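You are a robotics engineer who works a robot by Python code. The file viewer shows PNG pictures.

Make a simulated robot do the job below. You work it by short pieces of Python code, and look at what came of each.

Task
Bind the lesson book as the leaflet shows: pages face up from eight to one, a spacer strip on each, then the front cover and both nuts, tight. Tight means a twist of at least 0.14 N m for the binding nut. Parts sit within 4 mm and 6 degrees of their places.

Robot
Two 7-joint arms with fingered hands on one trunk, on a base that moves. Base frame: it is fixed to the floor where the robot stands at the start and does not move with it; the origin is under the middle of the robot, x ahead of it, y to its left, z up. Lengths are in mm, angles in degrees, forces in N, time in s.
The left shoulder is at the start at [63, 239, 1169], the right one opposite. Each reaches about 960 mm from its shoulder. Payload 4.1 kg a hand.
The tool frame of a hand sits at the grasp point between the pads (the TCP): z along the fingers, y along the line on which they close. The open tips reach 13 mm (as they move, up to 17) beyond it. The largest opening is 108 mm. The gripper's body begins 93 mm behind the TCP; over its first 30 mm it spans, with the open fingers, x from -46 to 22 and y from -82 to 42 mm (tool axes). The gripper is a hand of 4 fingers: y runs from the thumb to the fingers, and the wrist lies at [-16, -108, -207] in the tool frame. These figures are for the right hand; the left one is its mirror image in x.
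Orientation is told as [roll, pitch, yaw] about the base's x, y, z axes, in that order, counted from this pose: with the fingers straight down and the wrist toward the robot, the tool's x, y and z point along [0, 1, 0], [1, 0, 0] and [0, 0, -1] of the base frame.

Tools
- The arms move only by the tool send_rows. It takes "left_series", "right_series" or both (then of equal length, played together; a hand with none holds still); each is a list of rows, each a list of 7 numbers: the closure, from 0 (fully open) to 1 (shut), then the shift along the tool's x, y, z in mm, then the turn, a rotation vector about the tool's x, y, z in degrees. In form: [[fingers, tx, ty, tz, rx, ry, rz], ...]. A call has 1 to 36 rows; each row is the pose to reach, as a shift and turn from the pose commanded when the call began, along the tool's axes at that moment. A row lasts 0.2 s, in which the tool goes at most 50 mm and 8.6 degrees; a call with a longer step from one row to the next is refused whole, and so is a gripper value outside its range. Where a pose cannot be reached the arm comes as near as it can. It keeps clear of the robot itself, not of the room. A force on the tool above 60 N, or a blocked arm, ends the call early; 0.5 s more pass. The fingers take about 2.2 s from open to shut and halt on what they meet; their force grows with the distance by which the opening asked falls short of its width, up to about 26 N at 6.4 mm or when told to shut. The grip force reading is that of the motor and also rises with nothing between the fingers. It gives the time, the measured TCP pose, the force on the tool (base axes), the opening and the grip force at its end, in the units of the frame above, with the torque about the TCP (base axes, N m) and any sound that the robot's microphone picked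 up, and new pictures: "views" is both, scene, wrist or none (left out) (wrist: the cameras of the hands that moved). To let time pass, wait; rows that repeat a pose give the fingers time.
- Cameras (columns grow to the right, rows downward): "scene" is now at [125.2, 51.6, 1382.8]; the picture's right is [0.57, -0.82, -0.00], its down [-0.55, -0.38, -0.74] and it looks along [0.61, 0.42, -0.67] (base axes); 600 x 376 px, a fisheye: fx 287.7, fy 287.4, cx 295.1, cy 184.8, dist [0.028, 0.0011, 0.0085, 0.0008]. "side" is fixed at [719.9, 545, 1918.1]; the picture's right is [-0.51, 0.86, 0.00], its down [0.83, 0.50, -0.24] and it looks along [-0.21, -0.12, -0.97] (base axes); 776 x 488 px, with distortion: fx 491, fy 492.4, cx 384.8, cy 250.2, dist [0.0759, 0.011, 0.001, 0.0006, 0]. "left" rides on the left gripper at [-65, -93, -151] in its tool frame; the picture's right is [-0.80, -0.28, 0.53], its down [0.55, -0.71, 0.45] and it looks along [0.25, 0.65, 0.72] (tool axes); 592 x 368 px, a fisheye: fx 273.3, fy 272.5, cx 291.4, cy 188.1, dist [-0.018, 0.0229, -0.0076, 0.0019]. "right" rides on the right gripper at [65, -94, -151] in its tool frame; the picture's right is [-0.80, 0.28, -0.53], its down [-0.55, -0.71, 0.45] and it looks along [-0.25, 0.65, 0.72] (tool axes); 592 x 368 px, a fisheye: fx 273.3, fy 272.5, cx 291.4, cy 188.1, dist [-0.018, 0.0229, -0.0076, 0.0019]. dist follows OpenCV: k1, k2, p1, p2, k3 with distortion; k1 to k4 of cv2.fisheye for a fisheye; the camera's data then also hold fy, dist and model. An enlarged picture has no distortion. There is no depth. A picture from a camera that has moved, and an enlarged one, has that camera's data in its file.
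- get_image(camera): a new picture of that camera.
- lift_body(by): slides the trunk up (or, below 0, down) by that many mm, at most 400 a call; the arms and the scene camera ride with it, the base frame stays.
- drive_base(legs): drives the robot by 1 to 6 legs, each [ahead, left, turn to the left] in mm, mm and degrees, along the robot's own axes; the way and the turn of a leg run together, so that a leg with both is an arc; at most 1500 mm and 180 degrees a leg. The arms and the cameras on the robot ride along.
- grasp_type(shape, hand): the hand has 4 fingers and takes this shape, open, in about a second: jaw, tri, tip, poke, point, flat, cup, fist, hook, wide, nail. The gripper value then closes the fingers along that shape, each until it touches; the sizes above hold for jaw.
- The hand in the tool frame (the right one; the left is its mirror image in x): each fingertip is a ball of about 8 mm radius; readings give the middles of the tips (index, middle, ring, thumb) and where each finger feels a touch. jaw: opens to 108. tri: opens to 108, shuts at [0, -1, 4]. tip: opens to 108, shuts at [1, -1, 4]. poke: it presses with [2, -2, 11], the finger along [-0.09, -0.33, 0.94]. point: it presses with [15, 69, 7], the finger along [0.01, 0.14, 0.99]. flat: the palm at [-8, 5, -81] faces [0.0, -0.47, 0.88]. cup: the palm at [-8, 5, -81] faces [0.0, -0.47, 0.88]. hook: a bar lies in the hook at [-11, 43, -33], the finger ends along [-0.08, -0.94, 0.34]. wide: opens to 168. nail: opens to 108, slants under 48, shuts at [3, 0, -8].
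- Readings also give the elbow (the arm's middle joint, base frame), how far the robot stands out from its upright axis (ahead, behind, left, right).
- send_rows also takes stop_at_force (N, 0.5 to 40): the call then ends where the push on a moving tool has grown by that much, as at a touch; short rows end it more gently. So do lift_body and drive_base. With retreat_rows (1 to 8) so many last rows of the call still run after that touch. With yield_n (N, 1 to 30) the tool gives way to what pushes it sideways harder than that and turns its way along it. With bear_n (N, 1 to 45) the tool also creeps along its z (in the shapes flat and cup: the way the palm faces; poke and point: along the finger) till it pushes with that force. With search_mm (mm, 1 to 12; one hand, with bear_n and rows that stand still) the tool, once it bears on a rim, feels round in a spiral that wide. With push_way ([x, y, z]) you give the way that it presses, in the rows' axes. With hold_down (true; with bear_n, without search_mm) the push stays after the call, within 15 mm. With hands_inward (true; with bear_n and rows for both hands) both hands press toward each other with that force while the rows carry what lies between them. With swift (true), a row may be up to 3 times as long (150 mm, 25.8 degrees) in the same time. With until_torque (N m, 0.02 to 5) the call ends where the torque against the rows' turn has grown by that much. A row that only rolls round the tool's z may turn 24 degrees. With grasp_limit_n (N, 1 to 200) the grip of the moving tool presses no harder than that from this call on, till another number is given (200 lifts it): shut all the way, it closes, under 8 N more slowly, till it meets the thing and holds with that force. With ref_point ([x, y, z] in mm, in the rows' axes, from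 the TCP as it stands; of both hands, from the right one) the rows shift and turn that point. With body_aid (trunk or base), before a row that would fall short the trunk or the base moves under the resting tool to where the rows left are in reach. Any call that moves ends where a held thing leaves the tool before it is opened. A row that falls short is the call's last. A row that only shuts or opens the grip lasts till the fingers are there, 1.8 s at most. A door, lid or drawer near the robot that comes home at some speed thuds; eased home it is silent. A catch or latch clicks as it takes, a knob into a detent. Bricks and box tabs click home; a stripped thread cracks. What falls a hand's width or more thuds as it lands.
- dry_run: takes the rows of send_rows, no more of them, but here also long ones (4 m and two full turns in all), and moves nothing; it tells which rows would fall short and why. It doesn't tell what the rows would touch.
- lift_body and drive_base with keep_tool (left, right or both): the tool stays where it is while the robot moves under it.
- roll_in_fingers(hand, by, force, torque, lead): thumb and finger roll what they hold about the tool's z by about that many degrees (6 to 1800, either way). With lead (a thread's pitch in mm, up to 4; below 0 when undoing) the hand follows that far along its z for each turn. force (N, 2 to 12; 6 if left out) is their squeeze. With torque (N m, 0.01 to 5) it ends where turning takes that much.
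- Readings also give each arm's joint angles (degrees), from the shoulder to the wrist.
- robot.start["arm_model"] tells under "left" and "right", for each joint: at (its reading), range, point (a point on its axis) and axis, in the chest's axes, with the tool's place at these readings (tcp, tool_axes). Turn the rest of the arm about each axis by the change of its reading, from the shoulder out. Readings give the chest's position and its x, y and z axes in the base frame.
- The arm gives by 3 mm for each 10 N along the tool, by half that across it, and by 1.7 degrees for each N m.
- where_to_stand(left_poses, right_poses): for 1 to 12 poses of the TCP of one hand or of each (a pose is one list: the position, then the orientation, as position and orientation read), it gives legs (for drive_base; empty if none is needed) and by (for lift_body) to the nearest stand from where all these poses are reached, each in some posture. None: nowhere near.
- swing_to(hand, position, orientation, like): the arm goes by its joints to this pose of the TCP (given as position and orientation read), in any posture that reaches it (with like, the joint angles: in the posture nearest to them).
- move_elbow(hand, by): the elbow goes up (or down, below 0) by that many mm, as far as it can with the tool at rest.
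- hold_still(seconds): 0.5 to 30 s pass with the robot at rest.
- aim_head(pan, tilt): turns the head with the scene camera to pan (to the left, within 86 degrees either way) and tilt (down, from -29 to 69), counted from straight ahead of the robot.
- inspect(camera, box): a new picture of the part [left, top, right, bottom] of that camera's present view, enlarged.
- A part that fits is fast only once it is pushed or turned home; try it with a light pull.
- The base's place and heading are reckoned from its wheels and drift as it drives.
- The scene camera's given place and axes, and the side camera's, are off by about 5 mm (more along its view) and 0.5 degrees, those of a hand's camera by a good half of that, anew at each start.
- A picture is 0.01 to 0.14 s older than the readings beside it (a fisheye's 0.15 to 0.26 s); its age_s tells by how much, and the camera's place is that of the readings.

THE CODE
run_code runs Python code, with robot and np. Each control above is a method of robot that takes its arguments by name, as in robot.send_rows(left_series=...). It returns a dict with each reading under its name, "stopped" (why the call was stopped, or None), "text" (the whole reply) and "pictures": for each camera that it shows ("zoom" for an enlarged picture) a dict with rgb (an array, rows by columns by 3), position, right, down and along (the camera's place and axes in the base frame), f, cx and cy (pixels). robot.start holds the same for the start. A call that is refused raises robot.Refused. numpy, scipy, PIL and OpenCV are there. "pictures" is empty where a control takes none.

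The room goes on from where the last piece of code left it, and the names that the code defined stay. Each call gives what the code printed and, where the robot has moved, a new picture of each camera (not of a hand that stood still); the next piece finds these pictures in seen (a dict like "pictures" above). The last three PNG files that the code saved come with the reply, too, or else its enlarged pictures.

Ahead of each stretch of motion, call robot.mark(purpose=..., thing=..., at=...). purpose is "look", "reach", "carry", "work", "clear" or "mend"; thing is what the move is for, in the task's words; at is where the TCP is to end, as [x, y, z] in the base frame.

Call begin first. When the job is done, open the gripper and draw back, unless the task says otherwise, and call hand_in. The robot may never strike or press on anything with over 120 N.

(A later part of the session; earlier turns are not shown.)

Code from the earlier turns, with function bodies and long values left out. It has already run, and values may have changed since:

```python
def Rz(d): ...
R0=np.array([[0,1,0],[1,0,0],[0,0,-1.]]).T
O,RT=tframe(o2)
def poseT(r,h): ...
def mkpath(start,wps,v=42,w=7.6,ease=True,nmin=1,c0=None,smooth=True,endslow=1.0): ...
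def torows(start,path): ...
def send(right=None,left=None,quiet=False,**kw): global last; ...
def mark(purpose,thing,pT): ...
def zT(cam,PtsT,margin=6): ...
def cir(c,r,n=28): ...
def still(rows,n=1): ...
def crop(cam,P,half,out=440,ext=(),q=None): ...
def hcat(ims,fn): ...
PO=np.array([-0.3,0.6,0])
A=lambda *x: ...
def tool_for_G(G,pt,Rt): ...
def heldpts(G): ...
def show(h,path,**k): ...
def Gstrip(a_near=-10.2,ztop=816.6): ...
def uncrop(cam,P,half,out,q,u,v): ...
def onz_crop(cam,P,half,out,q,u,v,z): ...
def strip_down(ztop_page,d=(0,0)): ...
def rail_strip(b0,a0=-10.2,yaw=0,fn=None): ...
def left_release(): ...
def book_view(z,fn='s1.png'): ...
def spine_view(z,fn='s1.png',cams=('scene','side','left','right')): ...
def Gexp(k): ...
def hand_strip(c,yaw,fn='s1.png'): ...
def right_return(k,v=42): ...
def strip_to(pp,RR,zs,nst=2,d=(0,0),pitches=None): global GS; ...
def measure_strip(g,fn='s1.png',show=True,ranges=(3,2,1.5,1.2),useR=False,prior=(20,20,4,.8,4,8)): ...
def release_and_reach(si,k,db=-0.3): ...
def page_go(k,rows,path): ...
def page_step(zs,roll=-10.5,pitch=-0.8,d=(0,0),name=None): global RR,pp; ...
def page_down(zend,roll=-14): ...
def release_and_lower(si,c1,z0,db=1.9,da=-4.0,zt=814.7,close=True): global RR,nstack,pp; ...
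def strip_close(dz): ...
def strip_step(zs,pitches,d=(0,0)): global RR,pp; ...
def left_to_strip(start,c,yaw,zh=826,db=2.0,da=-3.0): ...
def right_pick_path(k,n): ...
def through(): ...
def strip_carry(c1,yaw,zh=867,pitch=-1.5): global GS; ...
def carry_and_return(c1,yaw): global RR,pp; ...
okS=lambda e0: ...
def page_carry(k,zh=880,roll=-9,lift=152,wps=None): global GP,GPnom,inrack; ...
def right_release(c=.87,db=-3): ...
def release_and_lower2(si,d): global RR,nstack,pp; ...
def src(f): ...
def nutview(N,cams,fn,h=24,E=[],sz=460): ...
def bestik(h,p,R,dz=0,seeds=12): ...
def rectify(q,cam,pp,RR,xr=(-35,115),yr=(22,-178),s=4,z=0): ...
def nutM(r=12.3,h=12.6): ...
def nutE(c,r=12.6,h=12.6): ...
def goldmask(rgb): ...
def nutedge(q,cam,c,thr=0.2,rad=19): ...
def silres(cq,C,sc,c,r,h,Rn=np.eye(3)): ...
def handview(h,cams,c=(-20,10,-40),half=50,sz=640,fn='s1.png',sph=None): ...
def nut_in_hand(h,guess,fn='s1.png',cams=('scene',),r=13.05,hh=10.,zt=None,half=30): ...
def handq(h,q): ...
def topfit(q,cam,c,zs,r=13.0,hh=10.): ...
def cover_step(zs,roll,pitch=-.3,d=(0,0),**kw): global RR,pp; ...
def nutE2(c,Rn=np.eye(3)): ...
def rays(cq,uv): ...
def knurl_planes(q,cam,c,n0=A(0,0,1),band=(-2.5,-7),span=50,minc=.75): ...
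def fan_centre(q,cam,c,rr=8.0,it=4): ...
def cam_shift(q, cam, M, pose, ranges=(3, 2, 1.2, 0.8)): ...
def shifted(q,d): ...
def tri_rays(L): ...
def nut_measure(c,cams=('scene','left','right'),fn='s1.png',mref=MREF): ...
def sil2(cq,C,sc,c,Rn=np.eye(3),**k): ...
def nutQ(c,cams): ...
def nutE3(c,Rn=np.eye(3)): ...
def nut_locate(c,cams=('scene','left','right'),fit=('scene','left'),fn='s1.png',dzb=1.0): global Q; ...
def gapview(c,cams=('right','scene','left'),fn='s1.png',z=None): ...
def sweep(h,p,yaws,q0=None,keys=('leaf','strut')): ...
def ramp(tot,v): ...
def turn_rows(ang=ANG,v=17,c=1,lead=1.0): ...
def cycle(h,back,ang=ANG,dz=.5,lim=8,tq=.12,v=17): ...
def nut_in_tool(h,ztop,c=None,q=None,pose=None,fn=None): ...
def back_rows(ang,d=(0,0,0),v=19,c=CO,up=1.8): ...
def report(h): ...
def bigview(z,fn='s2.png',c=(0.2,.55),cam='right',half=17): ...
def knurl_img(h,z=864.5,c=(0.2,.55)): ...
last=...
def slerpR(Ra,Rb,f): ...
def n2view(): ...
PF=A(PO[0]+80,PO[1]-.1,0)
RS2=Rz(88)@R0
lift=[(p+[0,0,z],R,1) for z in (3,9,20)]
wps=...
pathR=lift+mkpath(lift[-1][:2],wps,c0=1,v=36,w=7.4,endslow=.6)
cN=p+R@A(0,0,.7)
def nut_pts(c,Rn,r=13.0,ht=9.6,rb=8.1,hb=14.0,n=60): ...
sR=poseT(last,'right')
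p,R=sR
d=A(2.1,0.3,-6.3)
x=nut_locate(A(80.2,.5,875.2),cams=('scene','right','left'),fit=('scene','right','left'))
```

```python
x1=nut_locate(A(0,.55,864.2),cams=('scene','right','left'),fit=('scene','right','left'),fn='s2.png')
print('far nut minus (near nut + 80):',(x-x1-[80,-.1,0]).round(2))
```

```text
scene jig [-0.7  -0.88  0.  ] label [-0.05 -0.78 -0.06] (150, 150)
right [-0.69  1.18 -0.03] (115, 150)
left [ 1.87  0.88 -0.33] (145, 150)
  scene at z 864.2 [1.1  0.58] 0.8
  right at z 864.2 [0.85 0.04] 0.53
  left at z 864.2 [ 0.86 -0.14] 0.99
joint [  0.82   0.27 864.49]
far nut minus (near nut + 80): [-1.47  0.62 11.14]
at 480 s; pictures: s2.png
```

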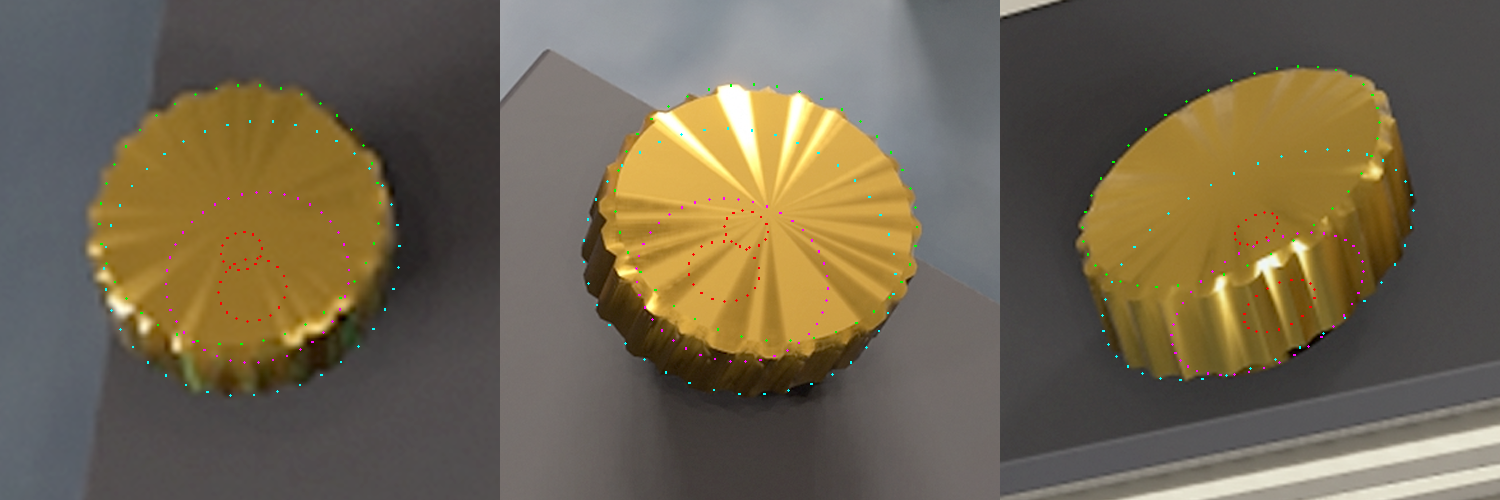

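```python
sR=poseT(last,'right'); p,R=sR; d=A(1.2,-.5,0)
pathR=[(p+d+[0,0,-z],R,1) for z in (.6,1.9,3.2,4.5,5.8,7.0,8.0)]
mark('carry','binding nut',p+d+[0,0,-6.5]); send(right=torows(sR,pathR),stop_at_force=2.8)
p1,_=poseT(last,'right')
x=nut_locate(A(80.8,.2,869.5),cams=('scene','right','left'),fit=('scene','right','left')); print((x-x1-[80,-.1,0]).round(2))
```

```text
right T [ 81.9   0.9 867.1] ori [ 0.2 -0.2 87.8] open 20.0 gf 10.0 F [0.8 0.1 1.6] tq [0.01 0.03 0.  ] q [ 56.  41. -96. 105.  35. -29.  31.] tips [[9.3, 15.0, 3.9], [-9.5, 15.7, 4.0], [-27.8, -3.4, -70.4], [-1.1, -18.8, 1.8]] {'right_touch': [[7.1, 11.0, 4.1], [-6.9, 10.4, 4.1], None, [-0.6, -13.1, 3.2]]}
t 481.6 stopped None chest z 1372.1 {}
scene jig [-0.56 -0.83  0.  ] label [ 0.09 -0.73  0.01] (150, 150)
right [-0.36  2.2   0.05] (150, 150)
left [ 1.86  0.78 -0.18] (146, 150)
  scene at z 869.5 [80.69  0.26] 0.5
  right at z 869.5 [80.53 -0.33] 0.48
  left at z 869.5 [80.29  1.35] 0.49
joint [ 81.     0.24 868.63]
[0.18 0.07 4.14]
at 482 s; pictures: scene, right, side, s1.png
```

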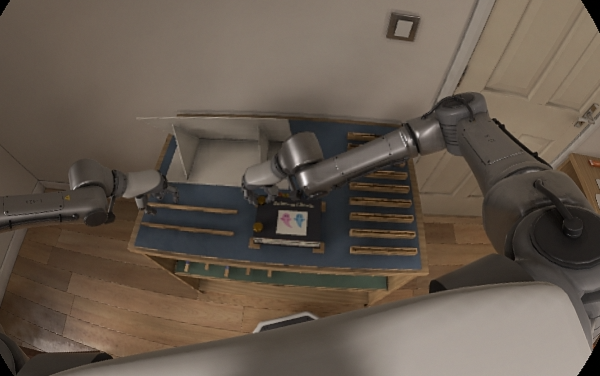

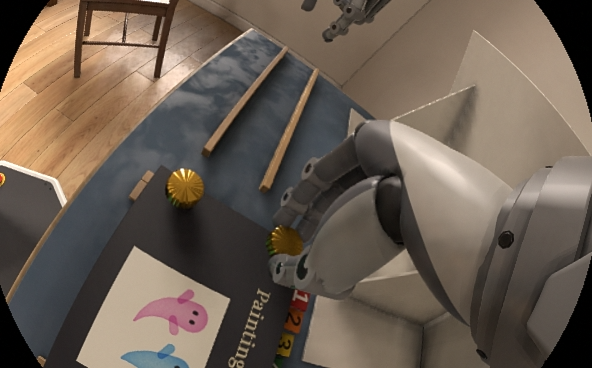

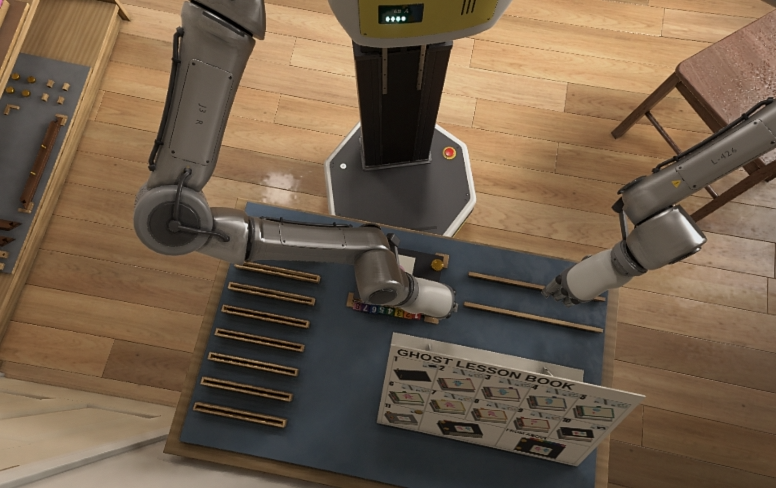

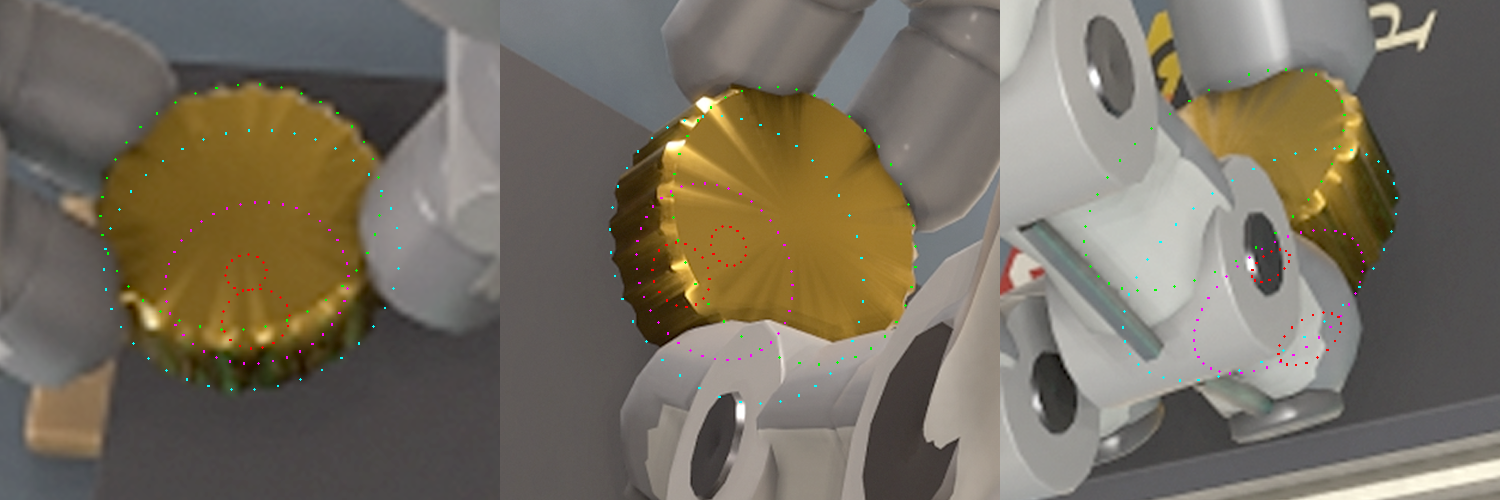

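```python
print([l for l in last['text'].split('\n') if 'allow' in l])
for ang in (120,130,140):
    print(ang,robot.dry_run(right_series=turn_rows(ang,15))['text'][:160].split('\n')[0])
```

```text
["right joints allow a turn about the tool's z of: [130.0, -30.0]"]
120 every row is in reach
130 every row is in reach
140 every row is in reach
at 482 s; pictures: scene, side
```

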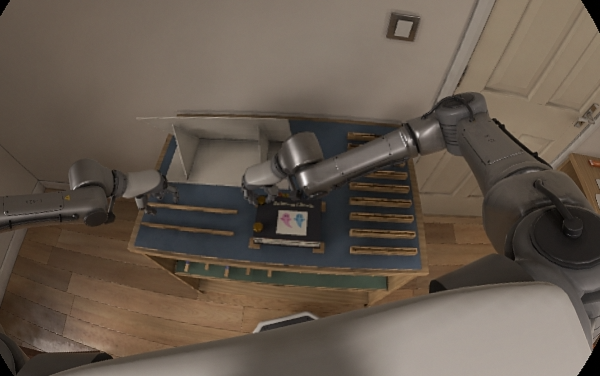

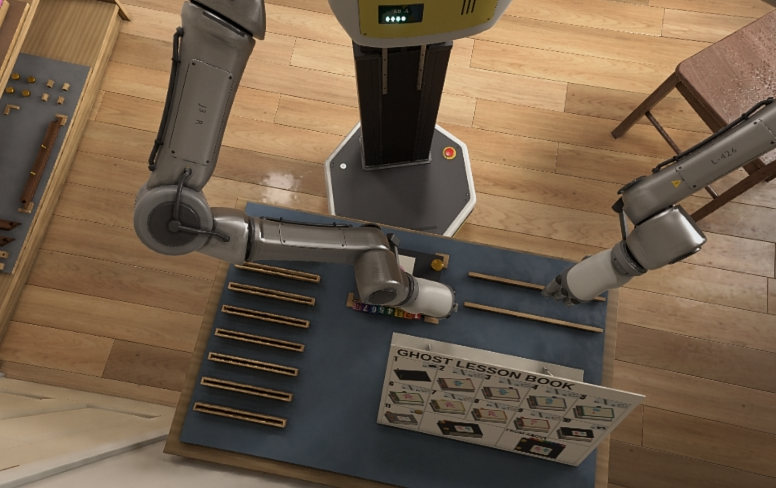

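```python
REF2=[0,-0.3,0]
p,R=poseT(last,'right'); mark('work','binding nut',p+[0,0,-.5])
send(right=turn_rows(120,13,lead=1.8),ref_point=REF2,until_torque=0.12,quiet=True); report('right')
print(last['right_joint angles'])
t=nut_in_tool('right',868.3,(80.8,.2))
x=nut_locate(A(80.8,.2,868.3),cams=('scene','right','left'),fit=('right','left')); print((x-x1-[80,-.1,0]).round(2))
```

```text
t 485.0 [ 82.3  -0.7 868.3] ori [0.3, 0.3] -32 F [-1.6, -1.6, 2.0] tq [-0.01, 0.0, 0.01] gf 9.9 [[7.0, 9.8, 4.1], [-7.1, 9.1, 3.4], None, [-0.4, -13.9, 2.4]] None []
[26.9, 5.5, -61.6, 89.8, -8.3, -112.0, 111.8]
nut [ 79.88   0.49 868.3 ] in tool [-0.31 -2.66  0.01] inl 0.59
scene jig [0. 0. 0.] label [-0.05 -0.75 -0.06] (77, 150)
right [ 0.95 -0.38  0.39] (95, 150)
left [ 1.74  0.79 -0.27] (146, 150)
  right at z 868.3 [80.81  0.45] 0.6
  left at z 868.3 [80.75  0.23] 0.41
joint [ 80.82   0.27 868.15]
[0.01 0.09 3.66]
at 485 s; pictures: scene, right, side, s1.png
```

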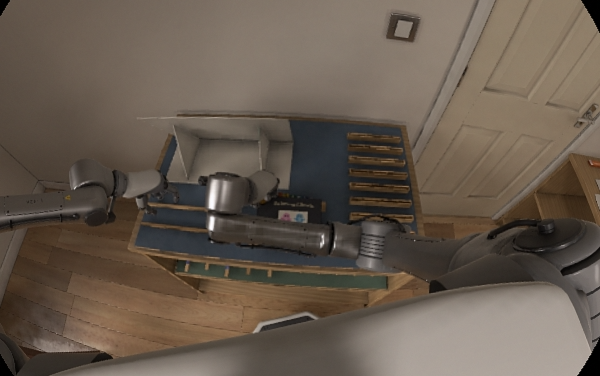

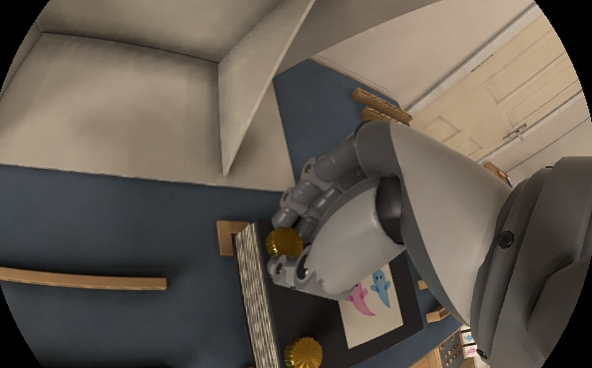

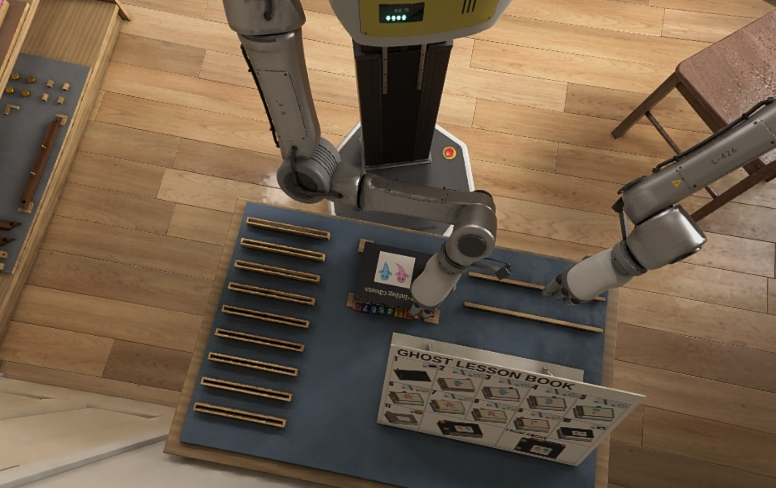

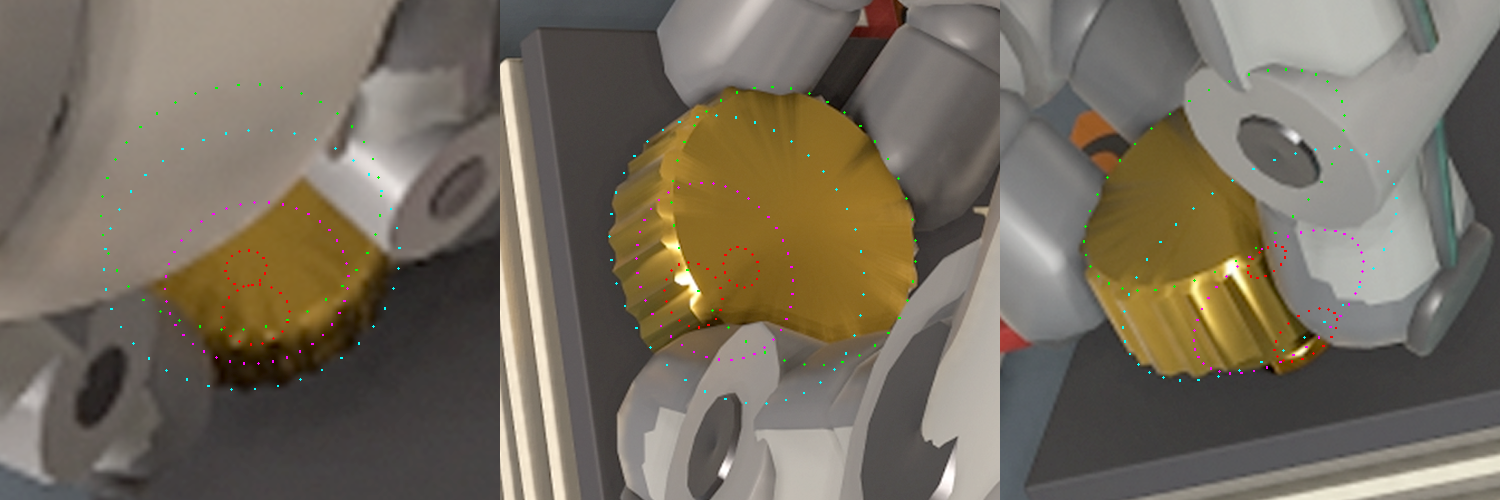

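```python
def cycle2(h,back,ang,dz=-.06,d=(0,0),lim=10,tq=.11,v=14,ref=None):
    p,R=poseT(last,h); mark('work','binding nut',p)
    send(**{h:back_rows(back,(d[0],d[1],dz),v=18,up=1.5)},ref_point=ref,quiet=True)
    send(**{h:[[1,0,0,0,0,0,0]]+turn_rows(ang,v)},ref_point=ref,grasp_limit_n=lim,until_torque=tq,quiet=True); report(h)
    return last['stopped']
for i in range(3):
    if cycle2('right',120,120,dz=-.3 if i==0 else -.05,ref=REF2): break
t=nut_in_tool('right',867.2,(80.8,.2))
x=nut_locate(A(80.8,.2,867.2),cams=('right','left'),fit=('right','left')); print((x-x1-[80,-.1,0]).round(2))
```

```text
t 492.2 [ 82.   -0.4 867.9] ori [0.0, 0.3] -32 F [-2.5, -3.4, 1.1] tq [-0.03, -0.02, 0.01] gf 10.1 [[6.1, 10.0, 3.8], [-6.6, 7.9, 4.3], None, [0.2, -13.8, 2.7]] None []
t 499.6 [ 80.5  -0.6 867.4] ori [0.5, 0.5] -32 F [-4.0, -2.2, -0.3] tq [0.0, -0.03, 0.04] gf 10.1 [[7.8, 9.5, 5.1], [-5.1, 11.2, 2.6], None, [1.4, -14.2, 3.0]] None []
t 507.4 [ 81.7  -1.3 866.1] ori [0.1, 0.6] -32 F [-4.5, -3.1, 0.2] tq [-0.06, 0.05, 0.05] gf 10.0 [[7.2, 10.6, 3.8], [-7.0, 8.6, 4.4], None, [-0.7, -14.0, 3.3]] None []
nut [ 78.97  -0.16 867.2 ] in tool [-0.49 -2.88 -1.07] inl 0.63
right [ 2.83 -0.21  0.1 ] (59, 150)
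left [ 1.86  0.94 -0.43] (148, 150)
  right at z 867.2 [82.04  0.86] 0.62
  left at z 867.2 [81.04 -0.1 ] 0.45
joint [ 82.06   0.55 866.89]
[1.24 0.38 2.4 ]
at 507 s; pictures: scene, side, s1.png
```

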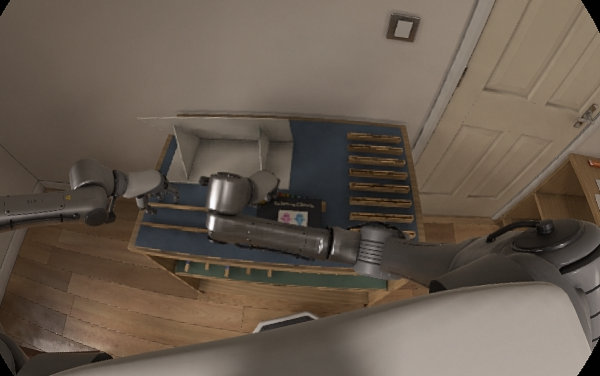

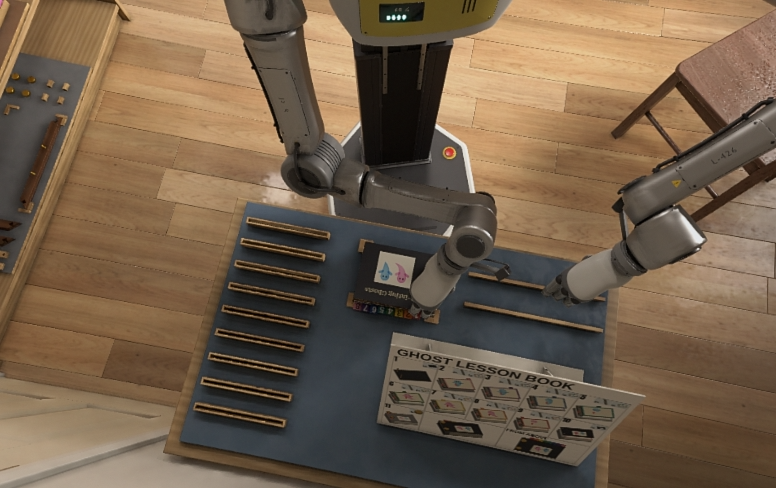

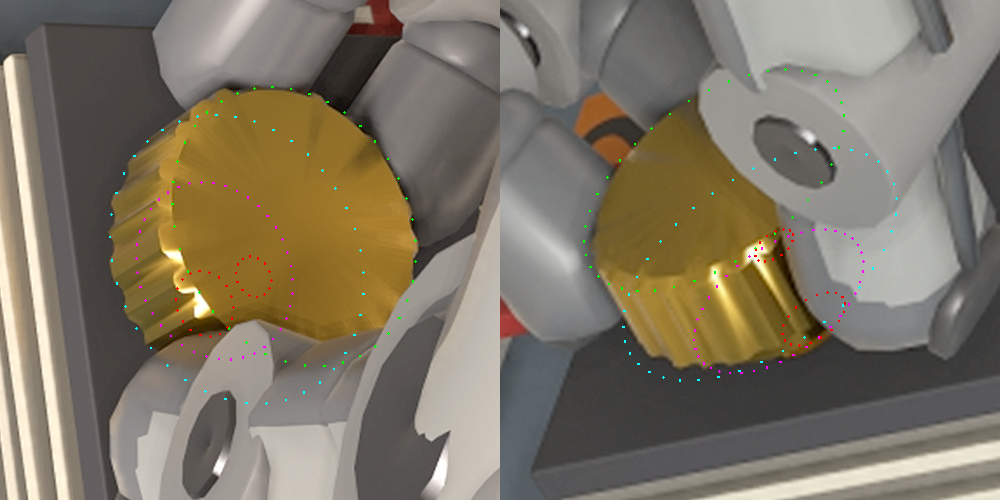

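```python
def recentre(h,g=.16,mx=1.5):
    p,R=poseT(last,h); F=RT.T@np.array(last[h+'_contact_force']); F[2]=0
    d=np.clip(g*F,-mx,mx)*(np.linalg.norm(F)>1.8); return (R.T@d)[:2]
for i in range(4):
    if cycle2('right',120,120,dz=-.06,d=recentre('right'),ref=REF2): break
t=nut_in_tool('right',865.8,(80.8,.2))
x=nut_locate(A(80.8,.2,865.8),cams=('right','left'),fit=('right','left')); print((x-x1-[80,-.1,0]).round(2))
```

```text
t 515.0 [ 80.8  -0.  866.3] ori [0.3, 0.4] -32 F [-4.3, -1.1, 0.7] tq [-0.01, -0.03, 0.06] gf 10.2 [[6.6, 11.9, 3.9], [-6.6, 9.6, 4.0], None, [-0.5, -13.1, 2.9]] None []
t 522.4 [ 82.   -1.  866.7] ori [0.3, 0.4] -32 F [-4.5, 1.2, 0.3] tq [0.04, 0.01, 0.06] gf 10.2 [[6.2, 11.1, 3.2], [-7.3, 10.5, 3.6], None, [0.3, -13.3, 2.9]] None []
t 530.0 [ 80.5  -0.7 866.9] ori [0.4, 0.2] -32 F [1.0, 1.4, 0.2] tq [0.0, -0.04, 0.05] gf 10.0 [[7.2, 10.8, 3.6], [-6.7, 11.2, 3.6], None, [0.3, -13.0, 3.1]] None []
t 537.4 [ 81.2  -0.2 864.9] ori [0.3, 0.4] -32 F [1.2, 2.0, 0.7] tq [0.01, -0.04, 0.01] gf 10.2 [[6.2, 11.1, 4.2], [-7.1, 10.3, 4.7], None, [-0.6, -13.0, 3.3]] None []
nut [ 78.88   1.67 865.8 ] in tool [ 0.31 -2.95 -0.88] inl 0.54
right [ 0.81 -1.07  1.2 ] (85, 150)
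left [ 2.07  1.04 -0.47] (143, 150)
  right at z 865.8 [81.89  0.12] 0.6
  left at z 865.8 [81.11 -0.28] 0.51
joint [ 81.6   -0.21 865.61]
[ 0.79 -0.38  1.12]
at 537 s; pictures: scene, side, s1.png
```

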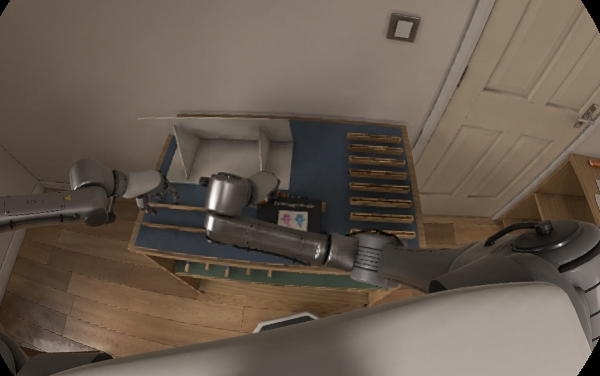

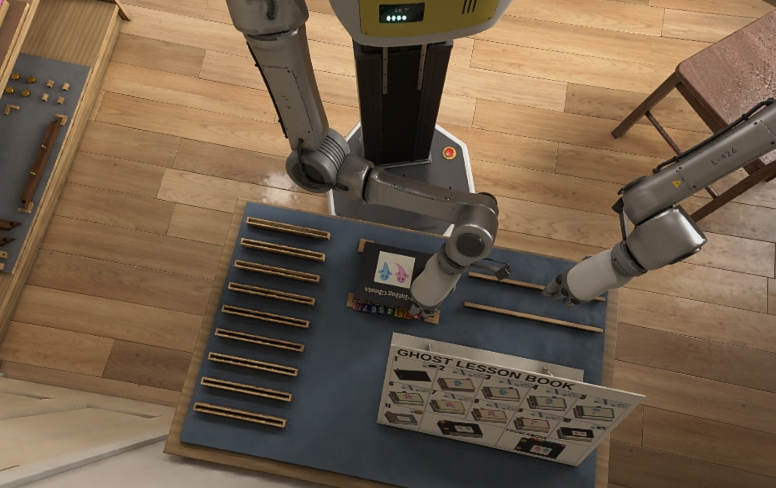

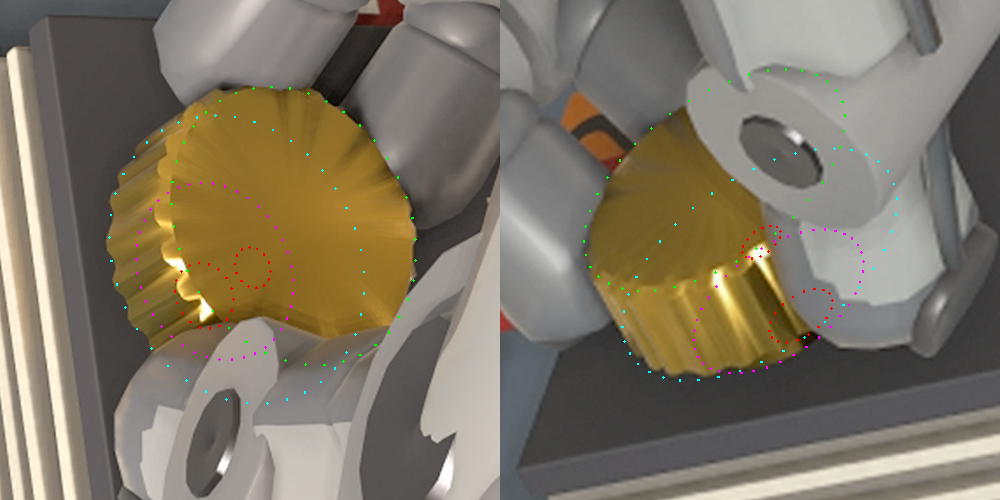

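```python
for i in range(3):
    if cycle2('right',120,120,dz=-.15,d=recentre('right',.1),ref=REF2,v=13): break
t=nut_in_tool('right',864.8,(80.8,.2))
x=nut_locate(A(80.8,.2,864.8),cams=('right','left'),fit=('right','left')); print((x-x1-[80,-.1,0]).round(2))
```

```text
t 544.8 [ 81.5  -1.3 866.5] ori [0.0, 0.3] -32 F [0.4, 2.0, 0.3] tq [0.04, -0.02, -0.01] gf 10.6 [[6.6, 9.7, 3.9], [-7.5, 10.0, 3.8], None, [0.3, -12.9, 3.3]] None []
t 551.8 [ 82.2  -0.2 865.2] ori [0.2, 0.6] -32 F [1.3, 0.4, 2.4] tq [0.02, -0.04, 0.02] gf 10.0 [[5.8, 11.1, 5.0], [-6.5, 9.7, 3.7], None, [0.0, -13.5, 2.8]] None []
t 559.0 [ 81.9  -1.  865. ] ori [0.5, 0.1] -32 F [-0.2, 0.0, -0.1] tq [-0.03, -0.05, 0.03] gf 6.9 [[8.0, 9.6, 4.9], [-5.5, 9.6, 3.9], None, [-1.4, -12.5, 3.3]] None []
nut [ 79.16  -0.15 864.8 ] in tool [-0.68 -2.75  0.2 ] inl 0.61
right [ 2.55 -0.32  0.28] (86, 150)
left [ 2.16  1.26 -0.76] (138, 150)
  right at z 864.8 [81.61 -0.02] 0.62
  left at z 864.8 [81.11 -0.45] 0.51
joint [ 81.47  -0.3  864.65]
[ 0.66 -0.47  0.16]
at 559 s; pictures: scene, side, s1.png
```

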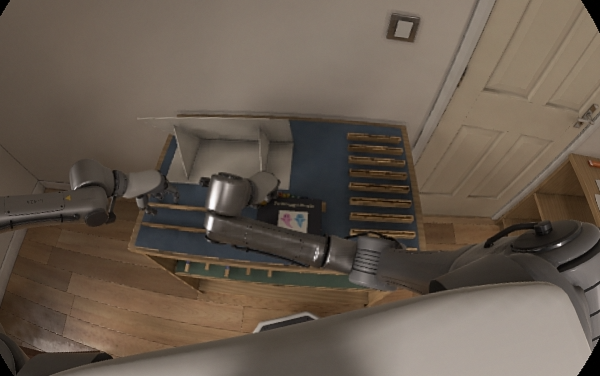

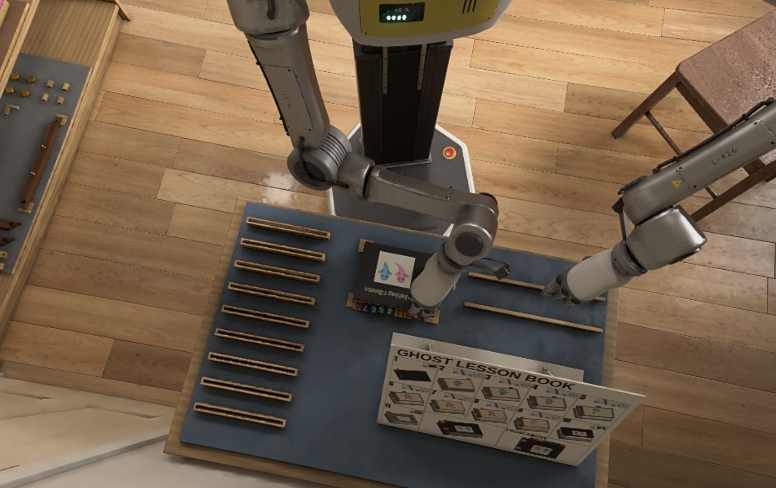

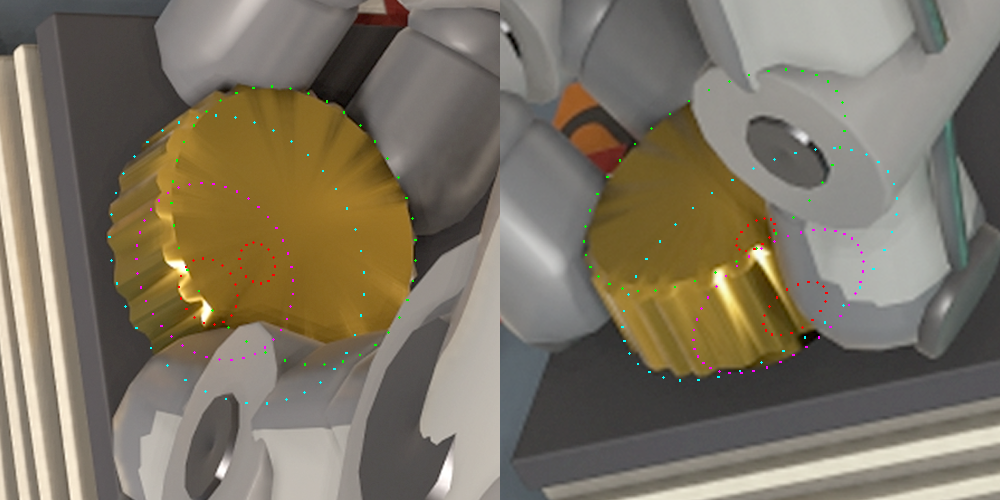

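```python
s=cycle2('right',120,120,dz=-.25,ref=REF2,v=9,lim=18,tq=.13)
t=nut_in_tool('right',864.5,(80.8,.2))
x=nut_locate(A(80.8,.2,864.5),cams=('right','left'),fit=('right','left')); print((x-x1-[80,-.1,0]).round(2))
```

```text
t 566.8 [ 80.8   1.  865.3] ori [0.3, 0.3] -32 F [1.3, 0.2, -0.3] tq [0.0, -0.05, 0.05] gf 17.9 [[8.1, 10.2, 4.3], [-7.0, 9.9, 4.3], None, [0.8, -12.2, 2.9]] None []
nut [ 78.65   1.63 864.5 ] in tool [-0.55 -2.13  0.81] inl 0.54
right [ 0.99 -0.74  0.82] (95, 150)
left [ 1.72  0.89 -0.45] (138, 150)
  right at z 864.5 [81.69  0.47] 0.55
  left at z 864.5 [81.   -0.34] 0.44
joint [ 81.35   0.52 864.82]
[0.53 0.35 0.33]
at 567 s; pictures: scene, side, s1.png
```

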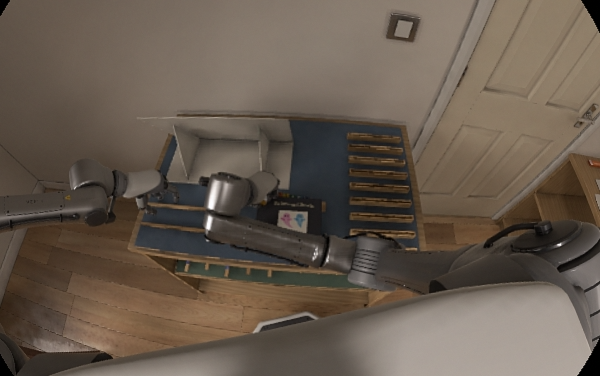

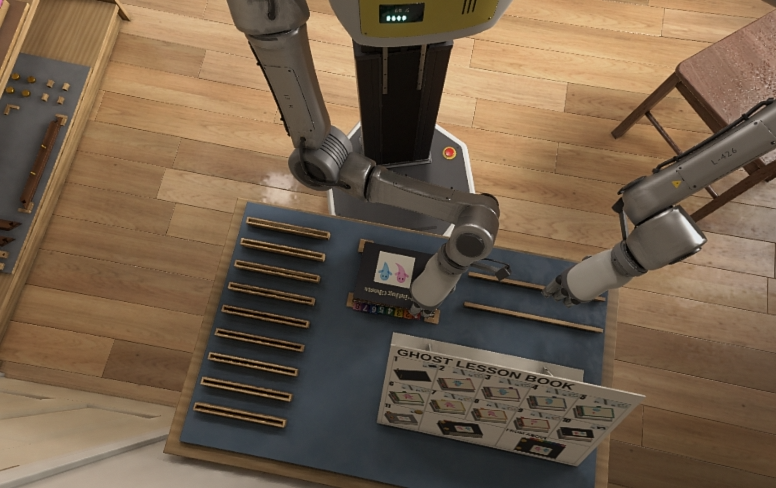

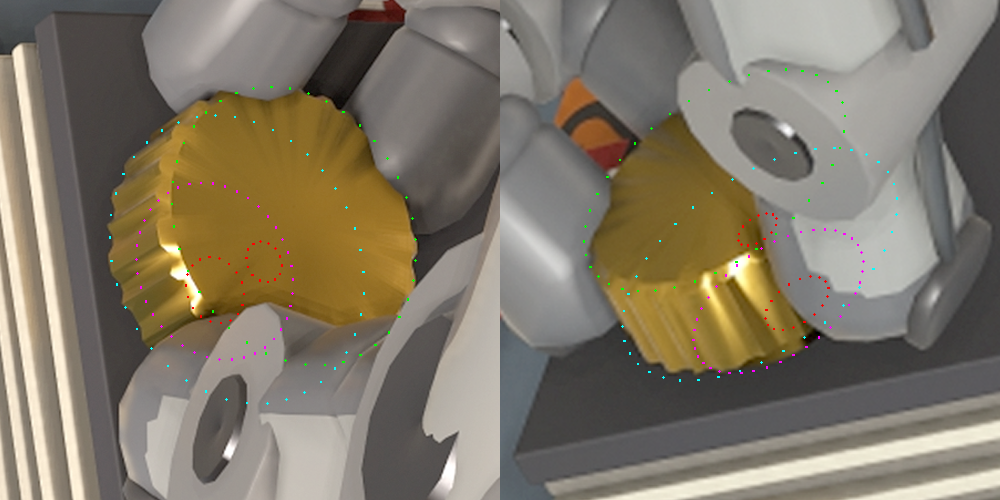

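```python
s=cycle2('right',120,120,dz=-.25,ref=REF2,v=9,lim=18,tq=.13)
t=nut_in_tool('right',864.2,(80.8,.2))
x=nut_locate(A(80.8,.2,864.2),cams=('right','left'),fit=('right','left')); print((x-x1-[80,-.1,0]).round(2))
```

```text
t 573.6 [ 82.1  -0.7 865.2] ori [0.7, 0.3] 29 F [-1.4, 1.3, 0.2] tq [0.01, -0.02, 0.06] gf 17.7 [[6.4, 10.6, 4.5], [-8.3, 9.9, 4.2], None, [0.0, -12.3, 2.0]] stopped in row 10 (right hand): the torque grew by the amount asked; the commanded pose is now the measured one []
nut [ 81.15  -2.15 864.2 ] in tool [-0.84 -1.53  1.  ] inl 0.38
right [ 0.89  0.91 -0.21] (80, 150)
left [ 1.81  0.99 -0.54] (140, 150)
  right at z 864.2 [80.7   0.35] 0.41
  left at z 864.2 [81.53 -1.01] 0.43
joint [ 80.22   0.51 865.35]
[-0.6   0.34  0.86]
at 574 s; pictures: scene, right, side, s1.png
```

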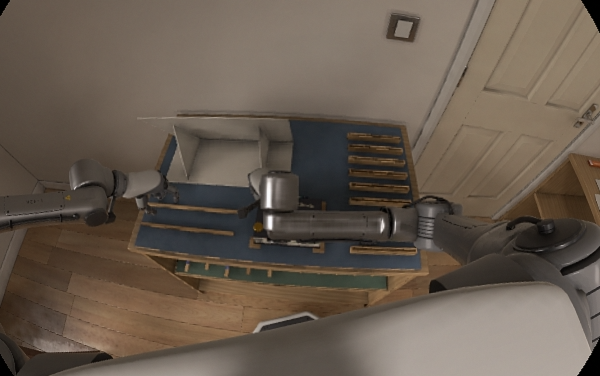

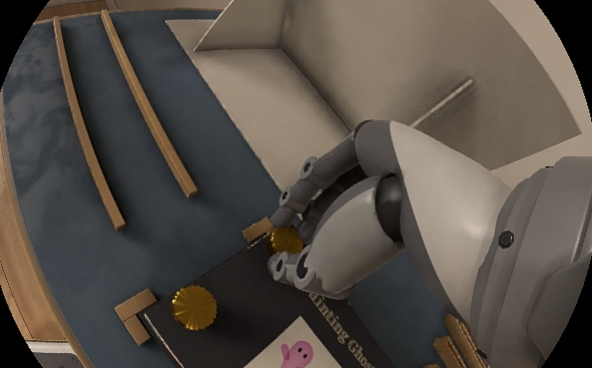

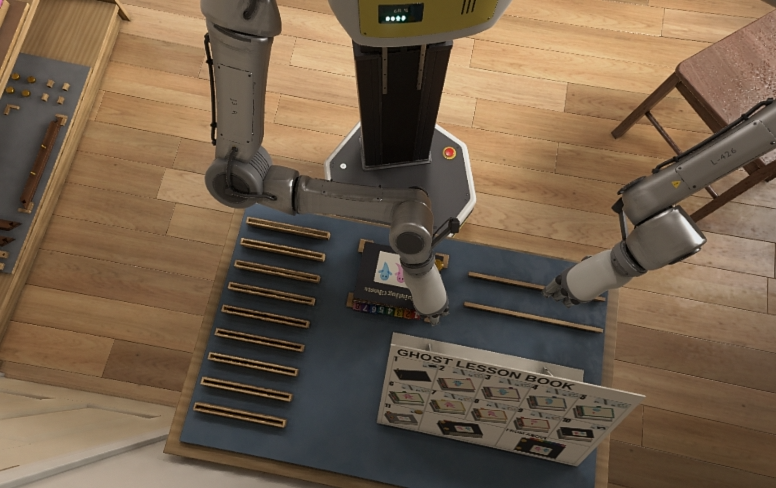

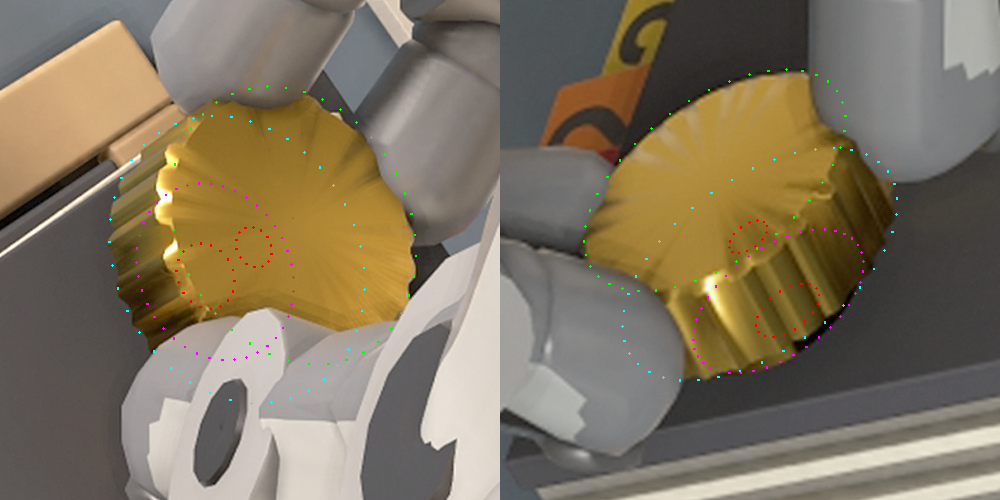

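```python
def kimg(c,cam='left'): return crop(cam,(*c,860),18,480,[],zT(cam,[A(c[0]+da,c[1]+db,z_) for da in(-17,17) for db in (-17,17) for z_ in (848,867)],1))
K0=kimg((80.8,.2)); p,R=poseT(last,'right'); mark('work','binding nut',p)
send(right=[[1,0,0,0,0,0,a_] for a_ in np.arange(1.5,50,3)],ref_point=REF2,grasp_limit_n=25,until_torque=0.17,quiet=True); report('right')
hcat([K0,kimg((80.8,.2))],'s1.png')
```

```text
t 575.3 [ 83.1  -1.9 865.8] ori [0.6, 0.2] 20 F [0.2, -0.2, -0.4] tq [0.04, -0.02, 0.17] gf 24.6 [[7.5, 11.3, 3.6], [-5.7, 10.6, 3.9], None, [1.4, -12.4, 1.6]] stopped in row 5 (right hand): the torque grew by the amount asked; the commanded pose is now the measured one []
at 575 s; pictures: scene, right, side, s1.png
```

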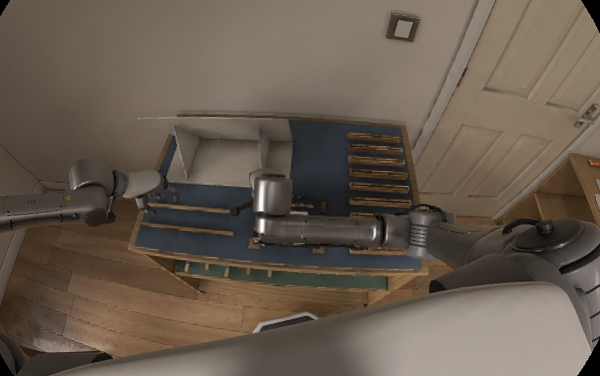

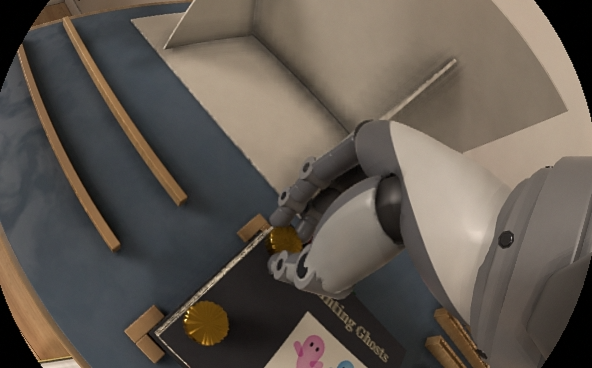

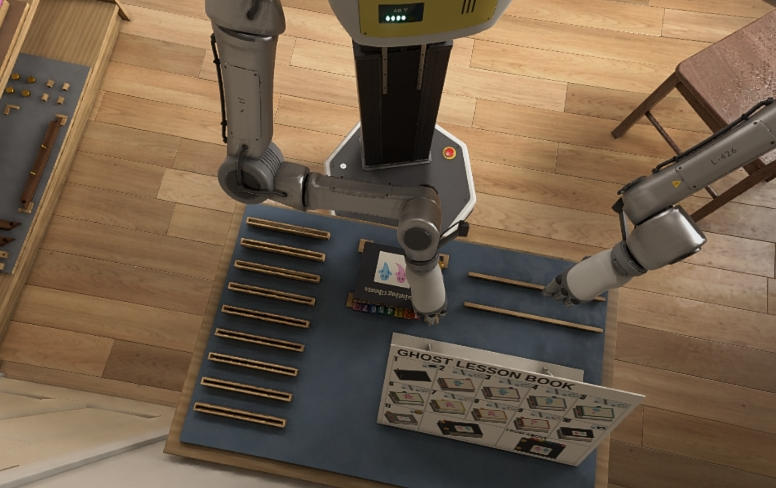

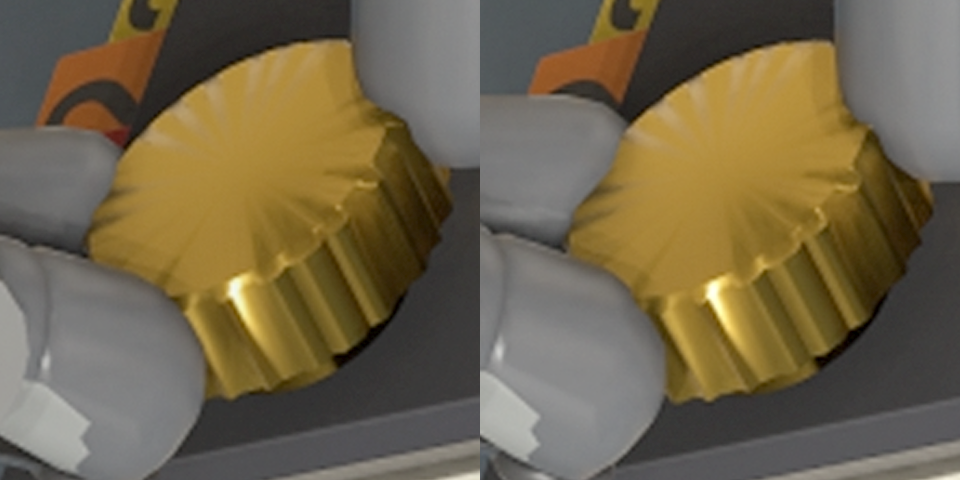

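```python
K0=kimg((80.8,.2)); p,R=poseT(last,'right'); mark('work','binding nut',p)
send(right=[[1,0,0,0,0,0,a_] for a_ in np.arange(1.2,12,1.8)],ref_point=REF2,until_torque=0.09,quiet=True); report('right')
hcat([K0,kimg((80.8,.2))],'s1.png')
```

```text
t 577.0 [ 81.4   0.6 865.8] ori [0.7, 0.3] 10 F [-2.5, 1.5, -0.1] tq [0.02, -0.03, 0.06] gf 25.4 [[9.3, 9.8, 4.4], [-5.7, 11.1, 4.1], None, [-1.3, -12.9, 3.3]] None []
at 577 s; pictures: scene, right, side, s1.png
```

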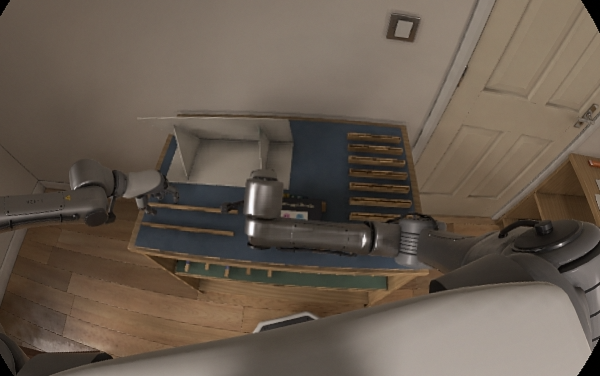

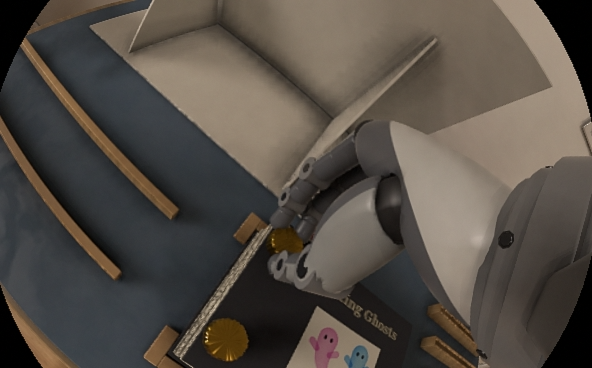

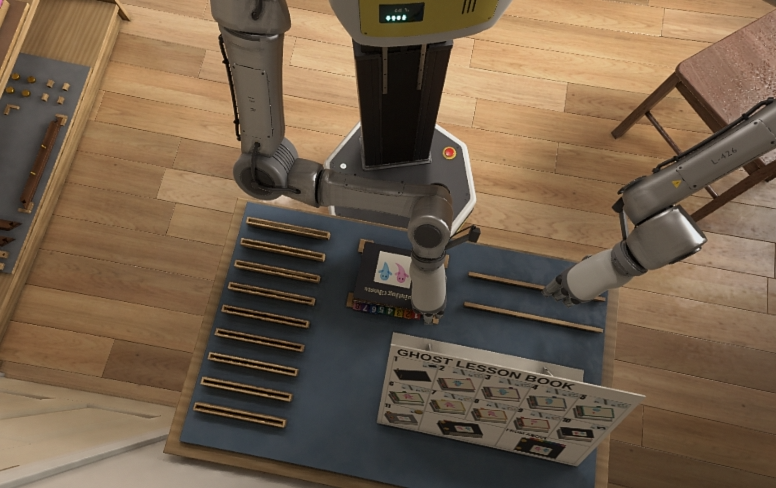

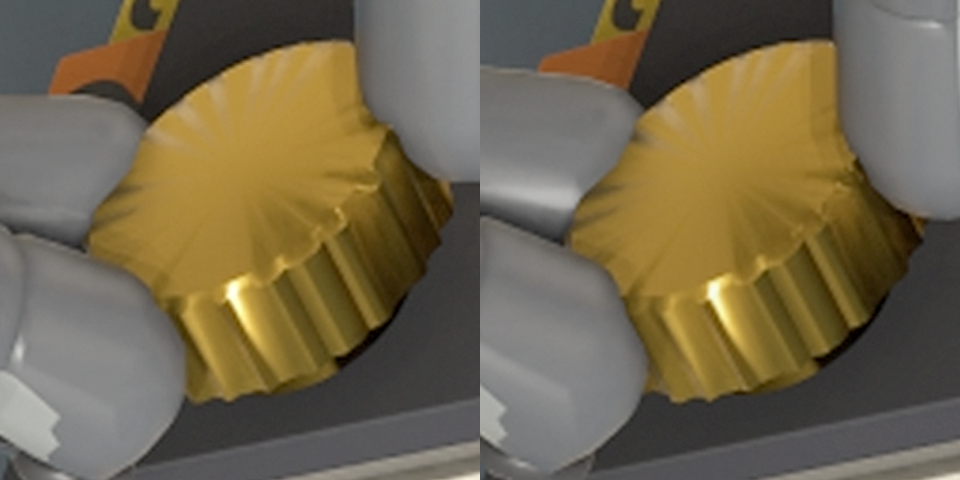

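```python
sR=poseT(last,'right'); p,R=sR; Rn=Rz(70)@R0; pe=A(1.2,0.2,865.0)
rel=[(p,R,.66),(p+[0,0,3],R,.63),(p+[0,0,12],R,.62)]
pathR=rel+mkpath(rel[-1][:2],[(p+[-6,0,26],Rz(18)@R0,.62),(A(40,0,896),Rz(42)@R0,.62),(pe+[4,0,28],Rz(66)@R0,.62),(pe+[0,0,18],Rn,.62)],c0=.62,v=18,w=7.5,endslow=.6)
show('right',pathR); print(robot.dry_run(right_series=torows(sR,pathR))['text'][:30])
mark('reach','binding nut',pathR[-1][0]); send(right=still(torows(sR,pathR),1))
t=nut_in_tool('right',864.3,(0.8,.2),fn='s2.png')
hcat([kimg((80.8,.2)),kimg((.8,.2))],'s1.png')
```

```text
0 [ 81  1 866] [ 23 17 -64 101 -8 -87 79] hand -1 ('posts', 2) held 99 
1 [ 81  1 869] [ 23 17 -63 102 -8 -88 79] hand 1 ('posts', 2) held 99 
2 [ 81  1 878] [ 23 16 -62 103 -8 -89 78] hand 8 ('posts', 1) held 99 
3 [ 79  1 886] [ 23 17 -62 105 -7 -88 75] hand 15 ('posts', 1) held 99 
4 [ 73  1 893] [ 24 19 -63 108 -5 -86 70] hand 21 ('posts', 1) held 99 
5 [ 63  0 895] [ 24 22 -65 111 -3 -83 66] hand 23 ('posts', 1) held 99 
6 [ 51  0 896] [ 24 24 -66 113 -0 -79 62] hand 27 ('posts', 1) held 99 
7 [ 39  0 896] [ 25 27 -68 115  2 -75 57] hand 33 ('stack2', 1) held 99 
8 [ 28  0 896] [ 26 29 -70 116  5 -71 53] hand 29 ('posts', 2) held 99 
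9 [ 17  0 895] [ 28 31 -71 118  8 -67 48] hand 25 ('posts', 0) held 99 
10 [ 7  0 893] [ 29 33 -73 118 12 -63 43] hand 22 ('posts', 0) held 99 
11 [ 2  0 887] [ 30 34 -74 118 14 -60 40] hand 17 ('posts', 0) held 99 
12 [ 1  0 883] [ 30 34 -75 117 14 -59 39] hand 13 ('posts', 2) held 99 

every row is in reach
right fi
right T [  2.2  -2.3 882.9] ori [-0.  -0.1 69.7] open 41.4 gf 0.1 F [0.7 0.6 0.7] tq [-0.02 -0.02  0.04] q [ 32.  35. -77. 118.  13. -58.  42.] tips [[8.4, 28.0, 3.4], [-8.7, 28.1, 5.3], [-27.5, -8.3, -59.6], [-1.9, -28.9, 3.6]] {}
t 581.2 stopped None chest z 1373.0 {}
nut [  2.62  -1.71 864.3 ] in tool [-0.24  0.65 18.6 ] inl 0.75
at 581 s; pictures: scene, right, side, s2.png, s1.png
```

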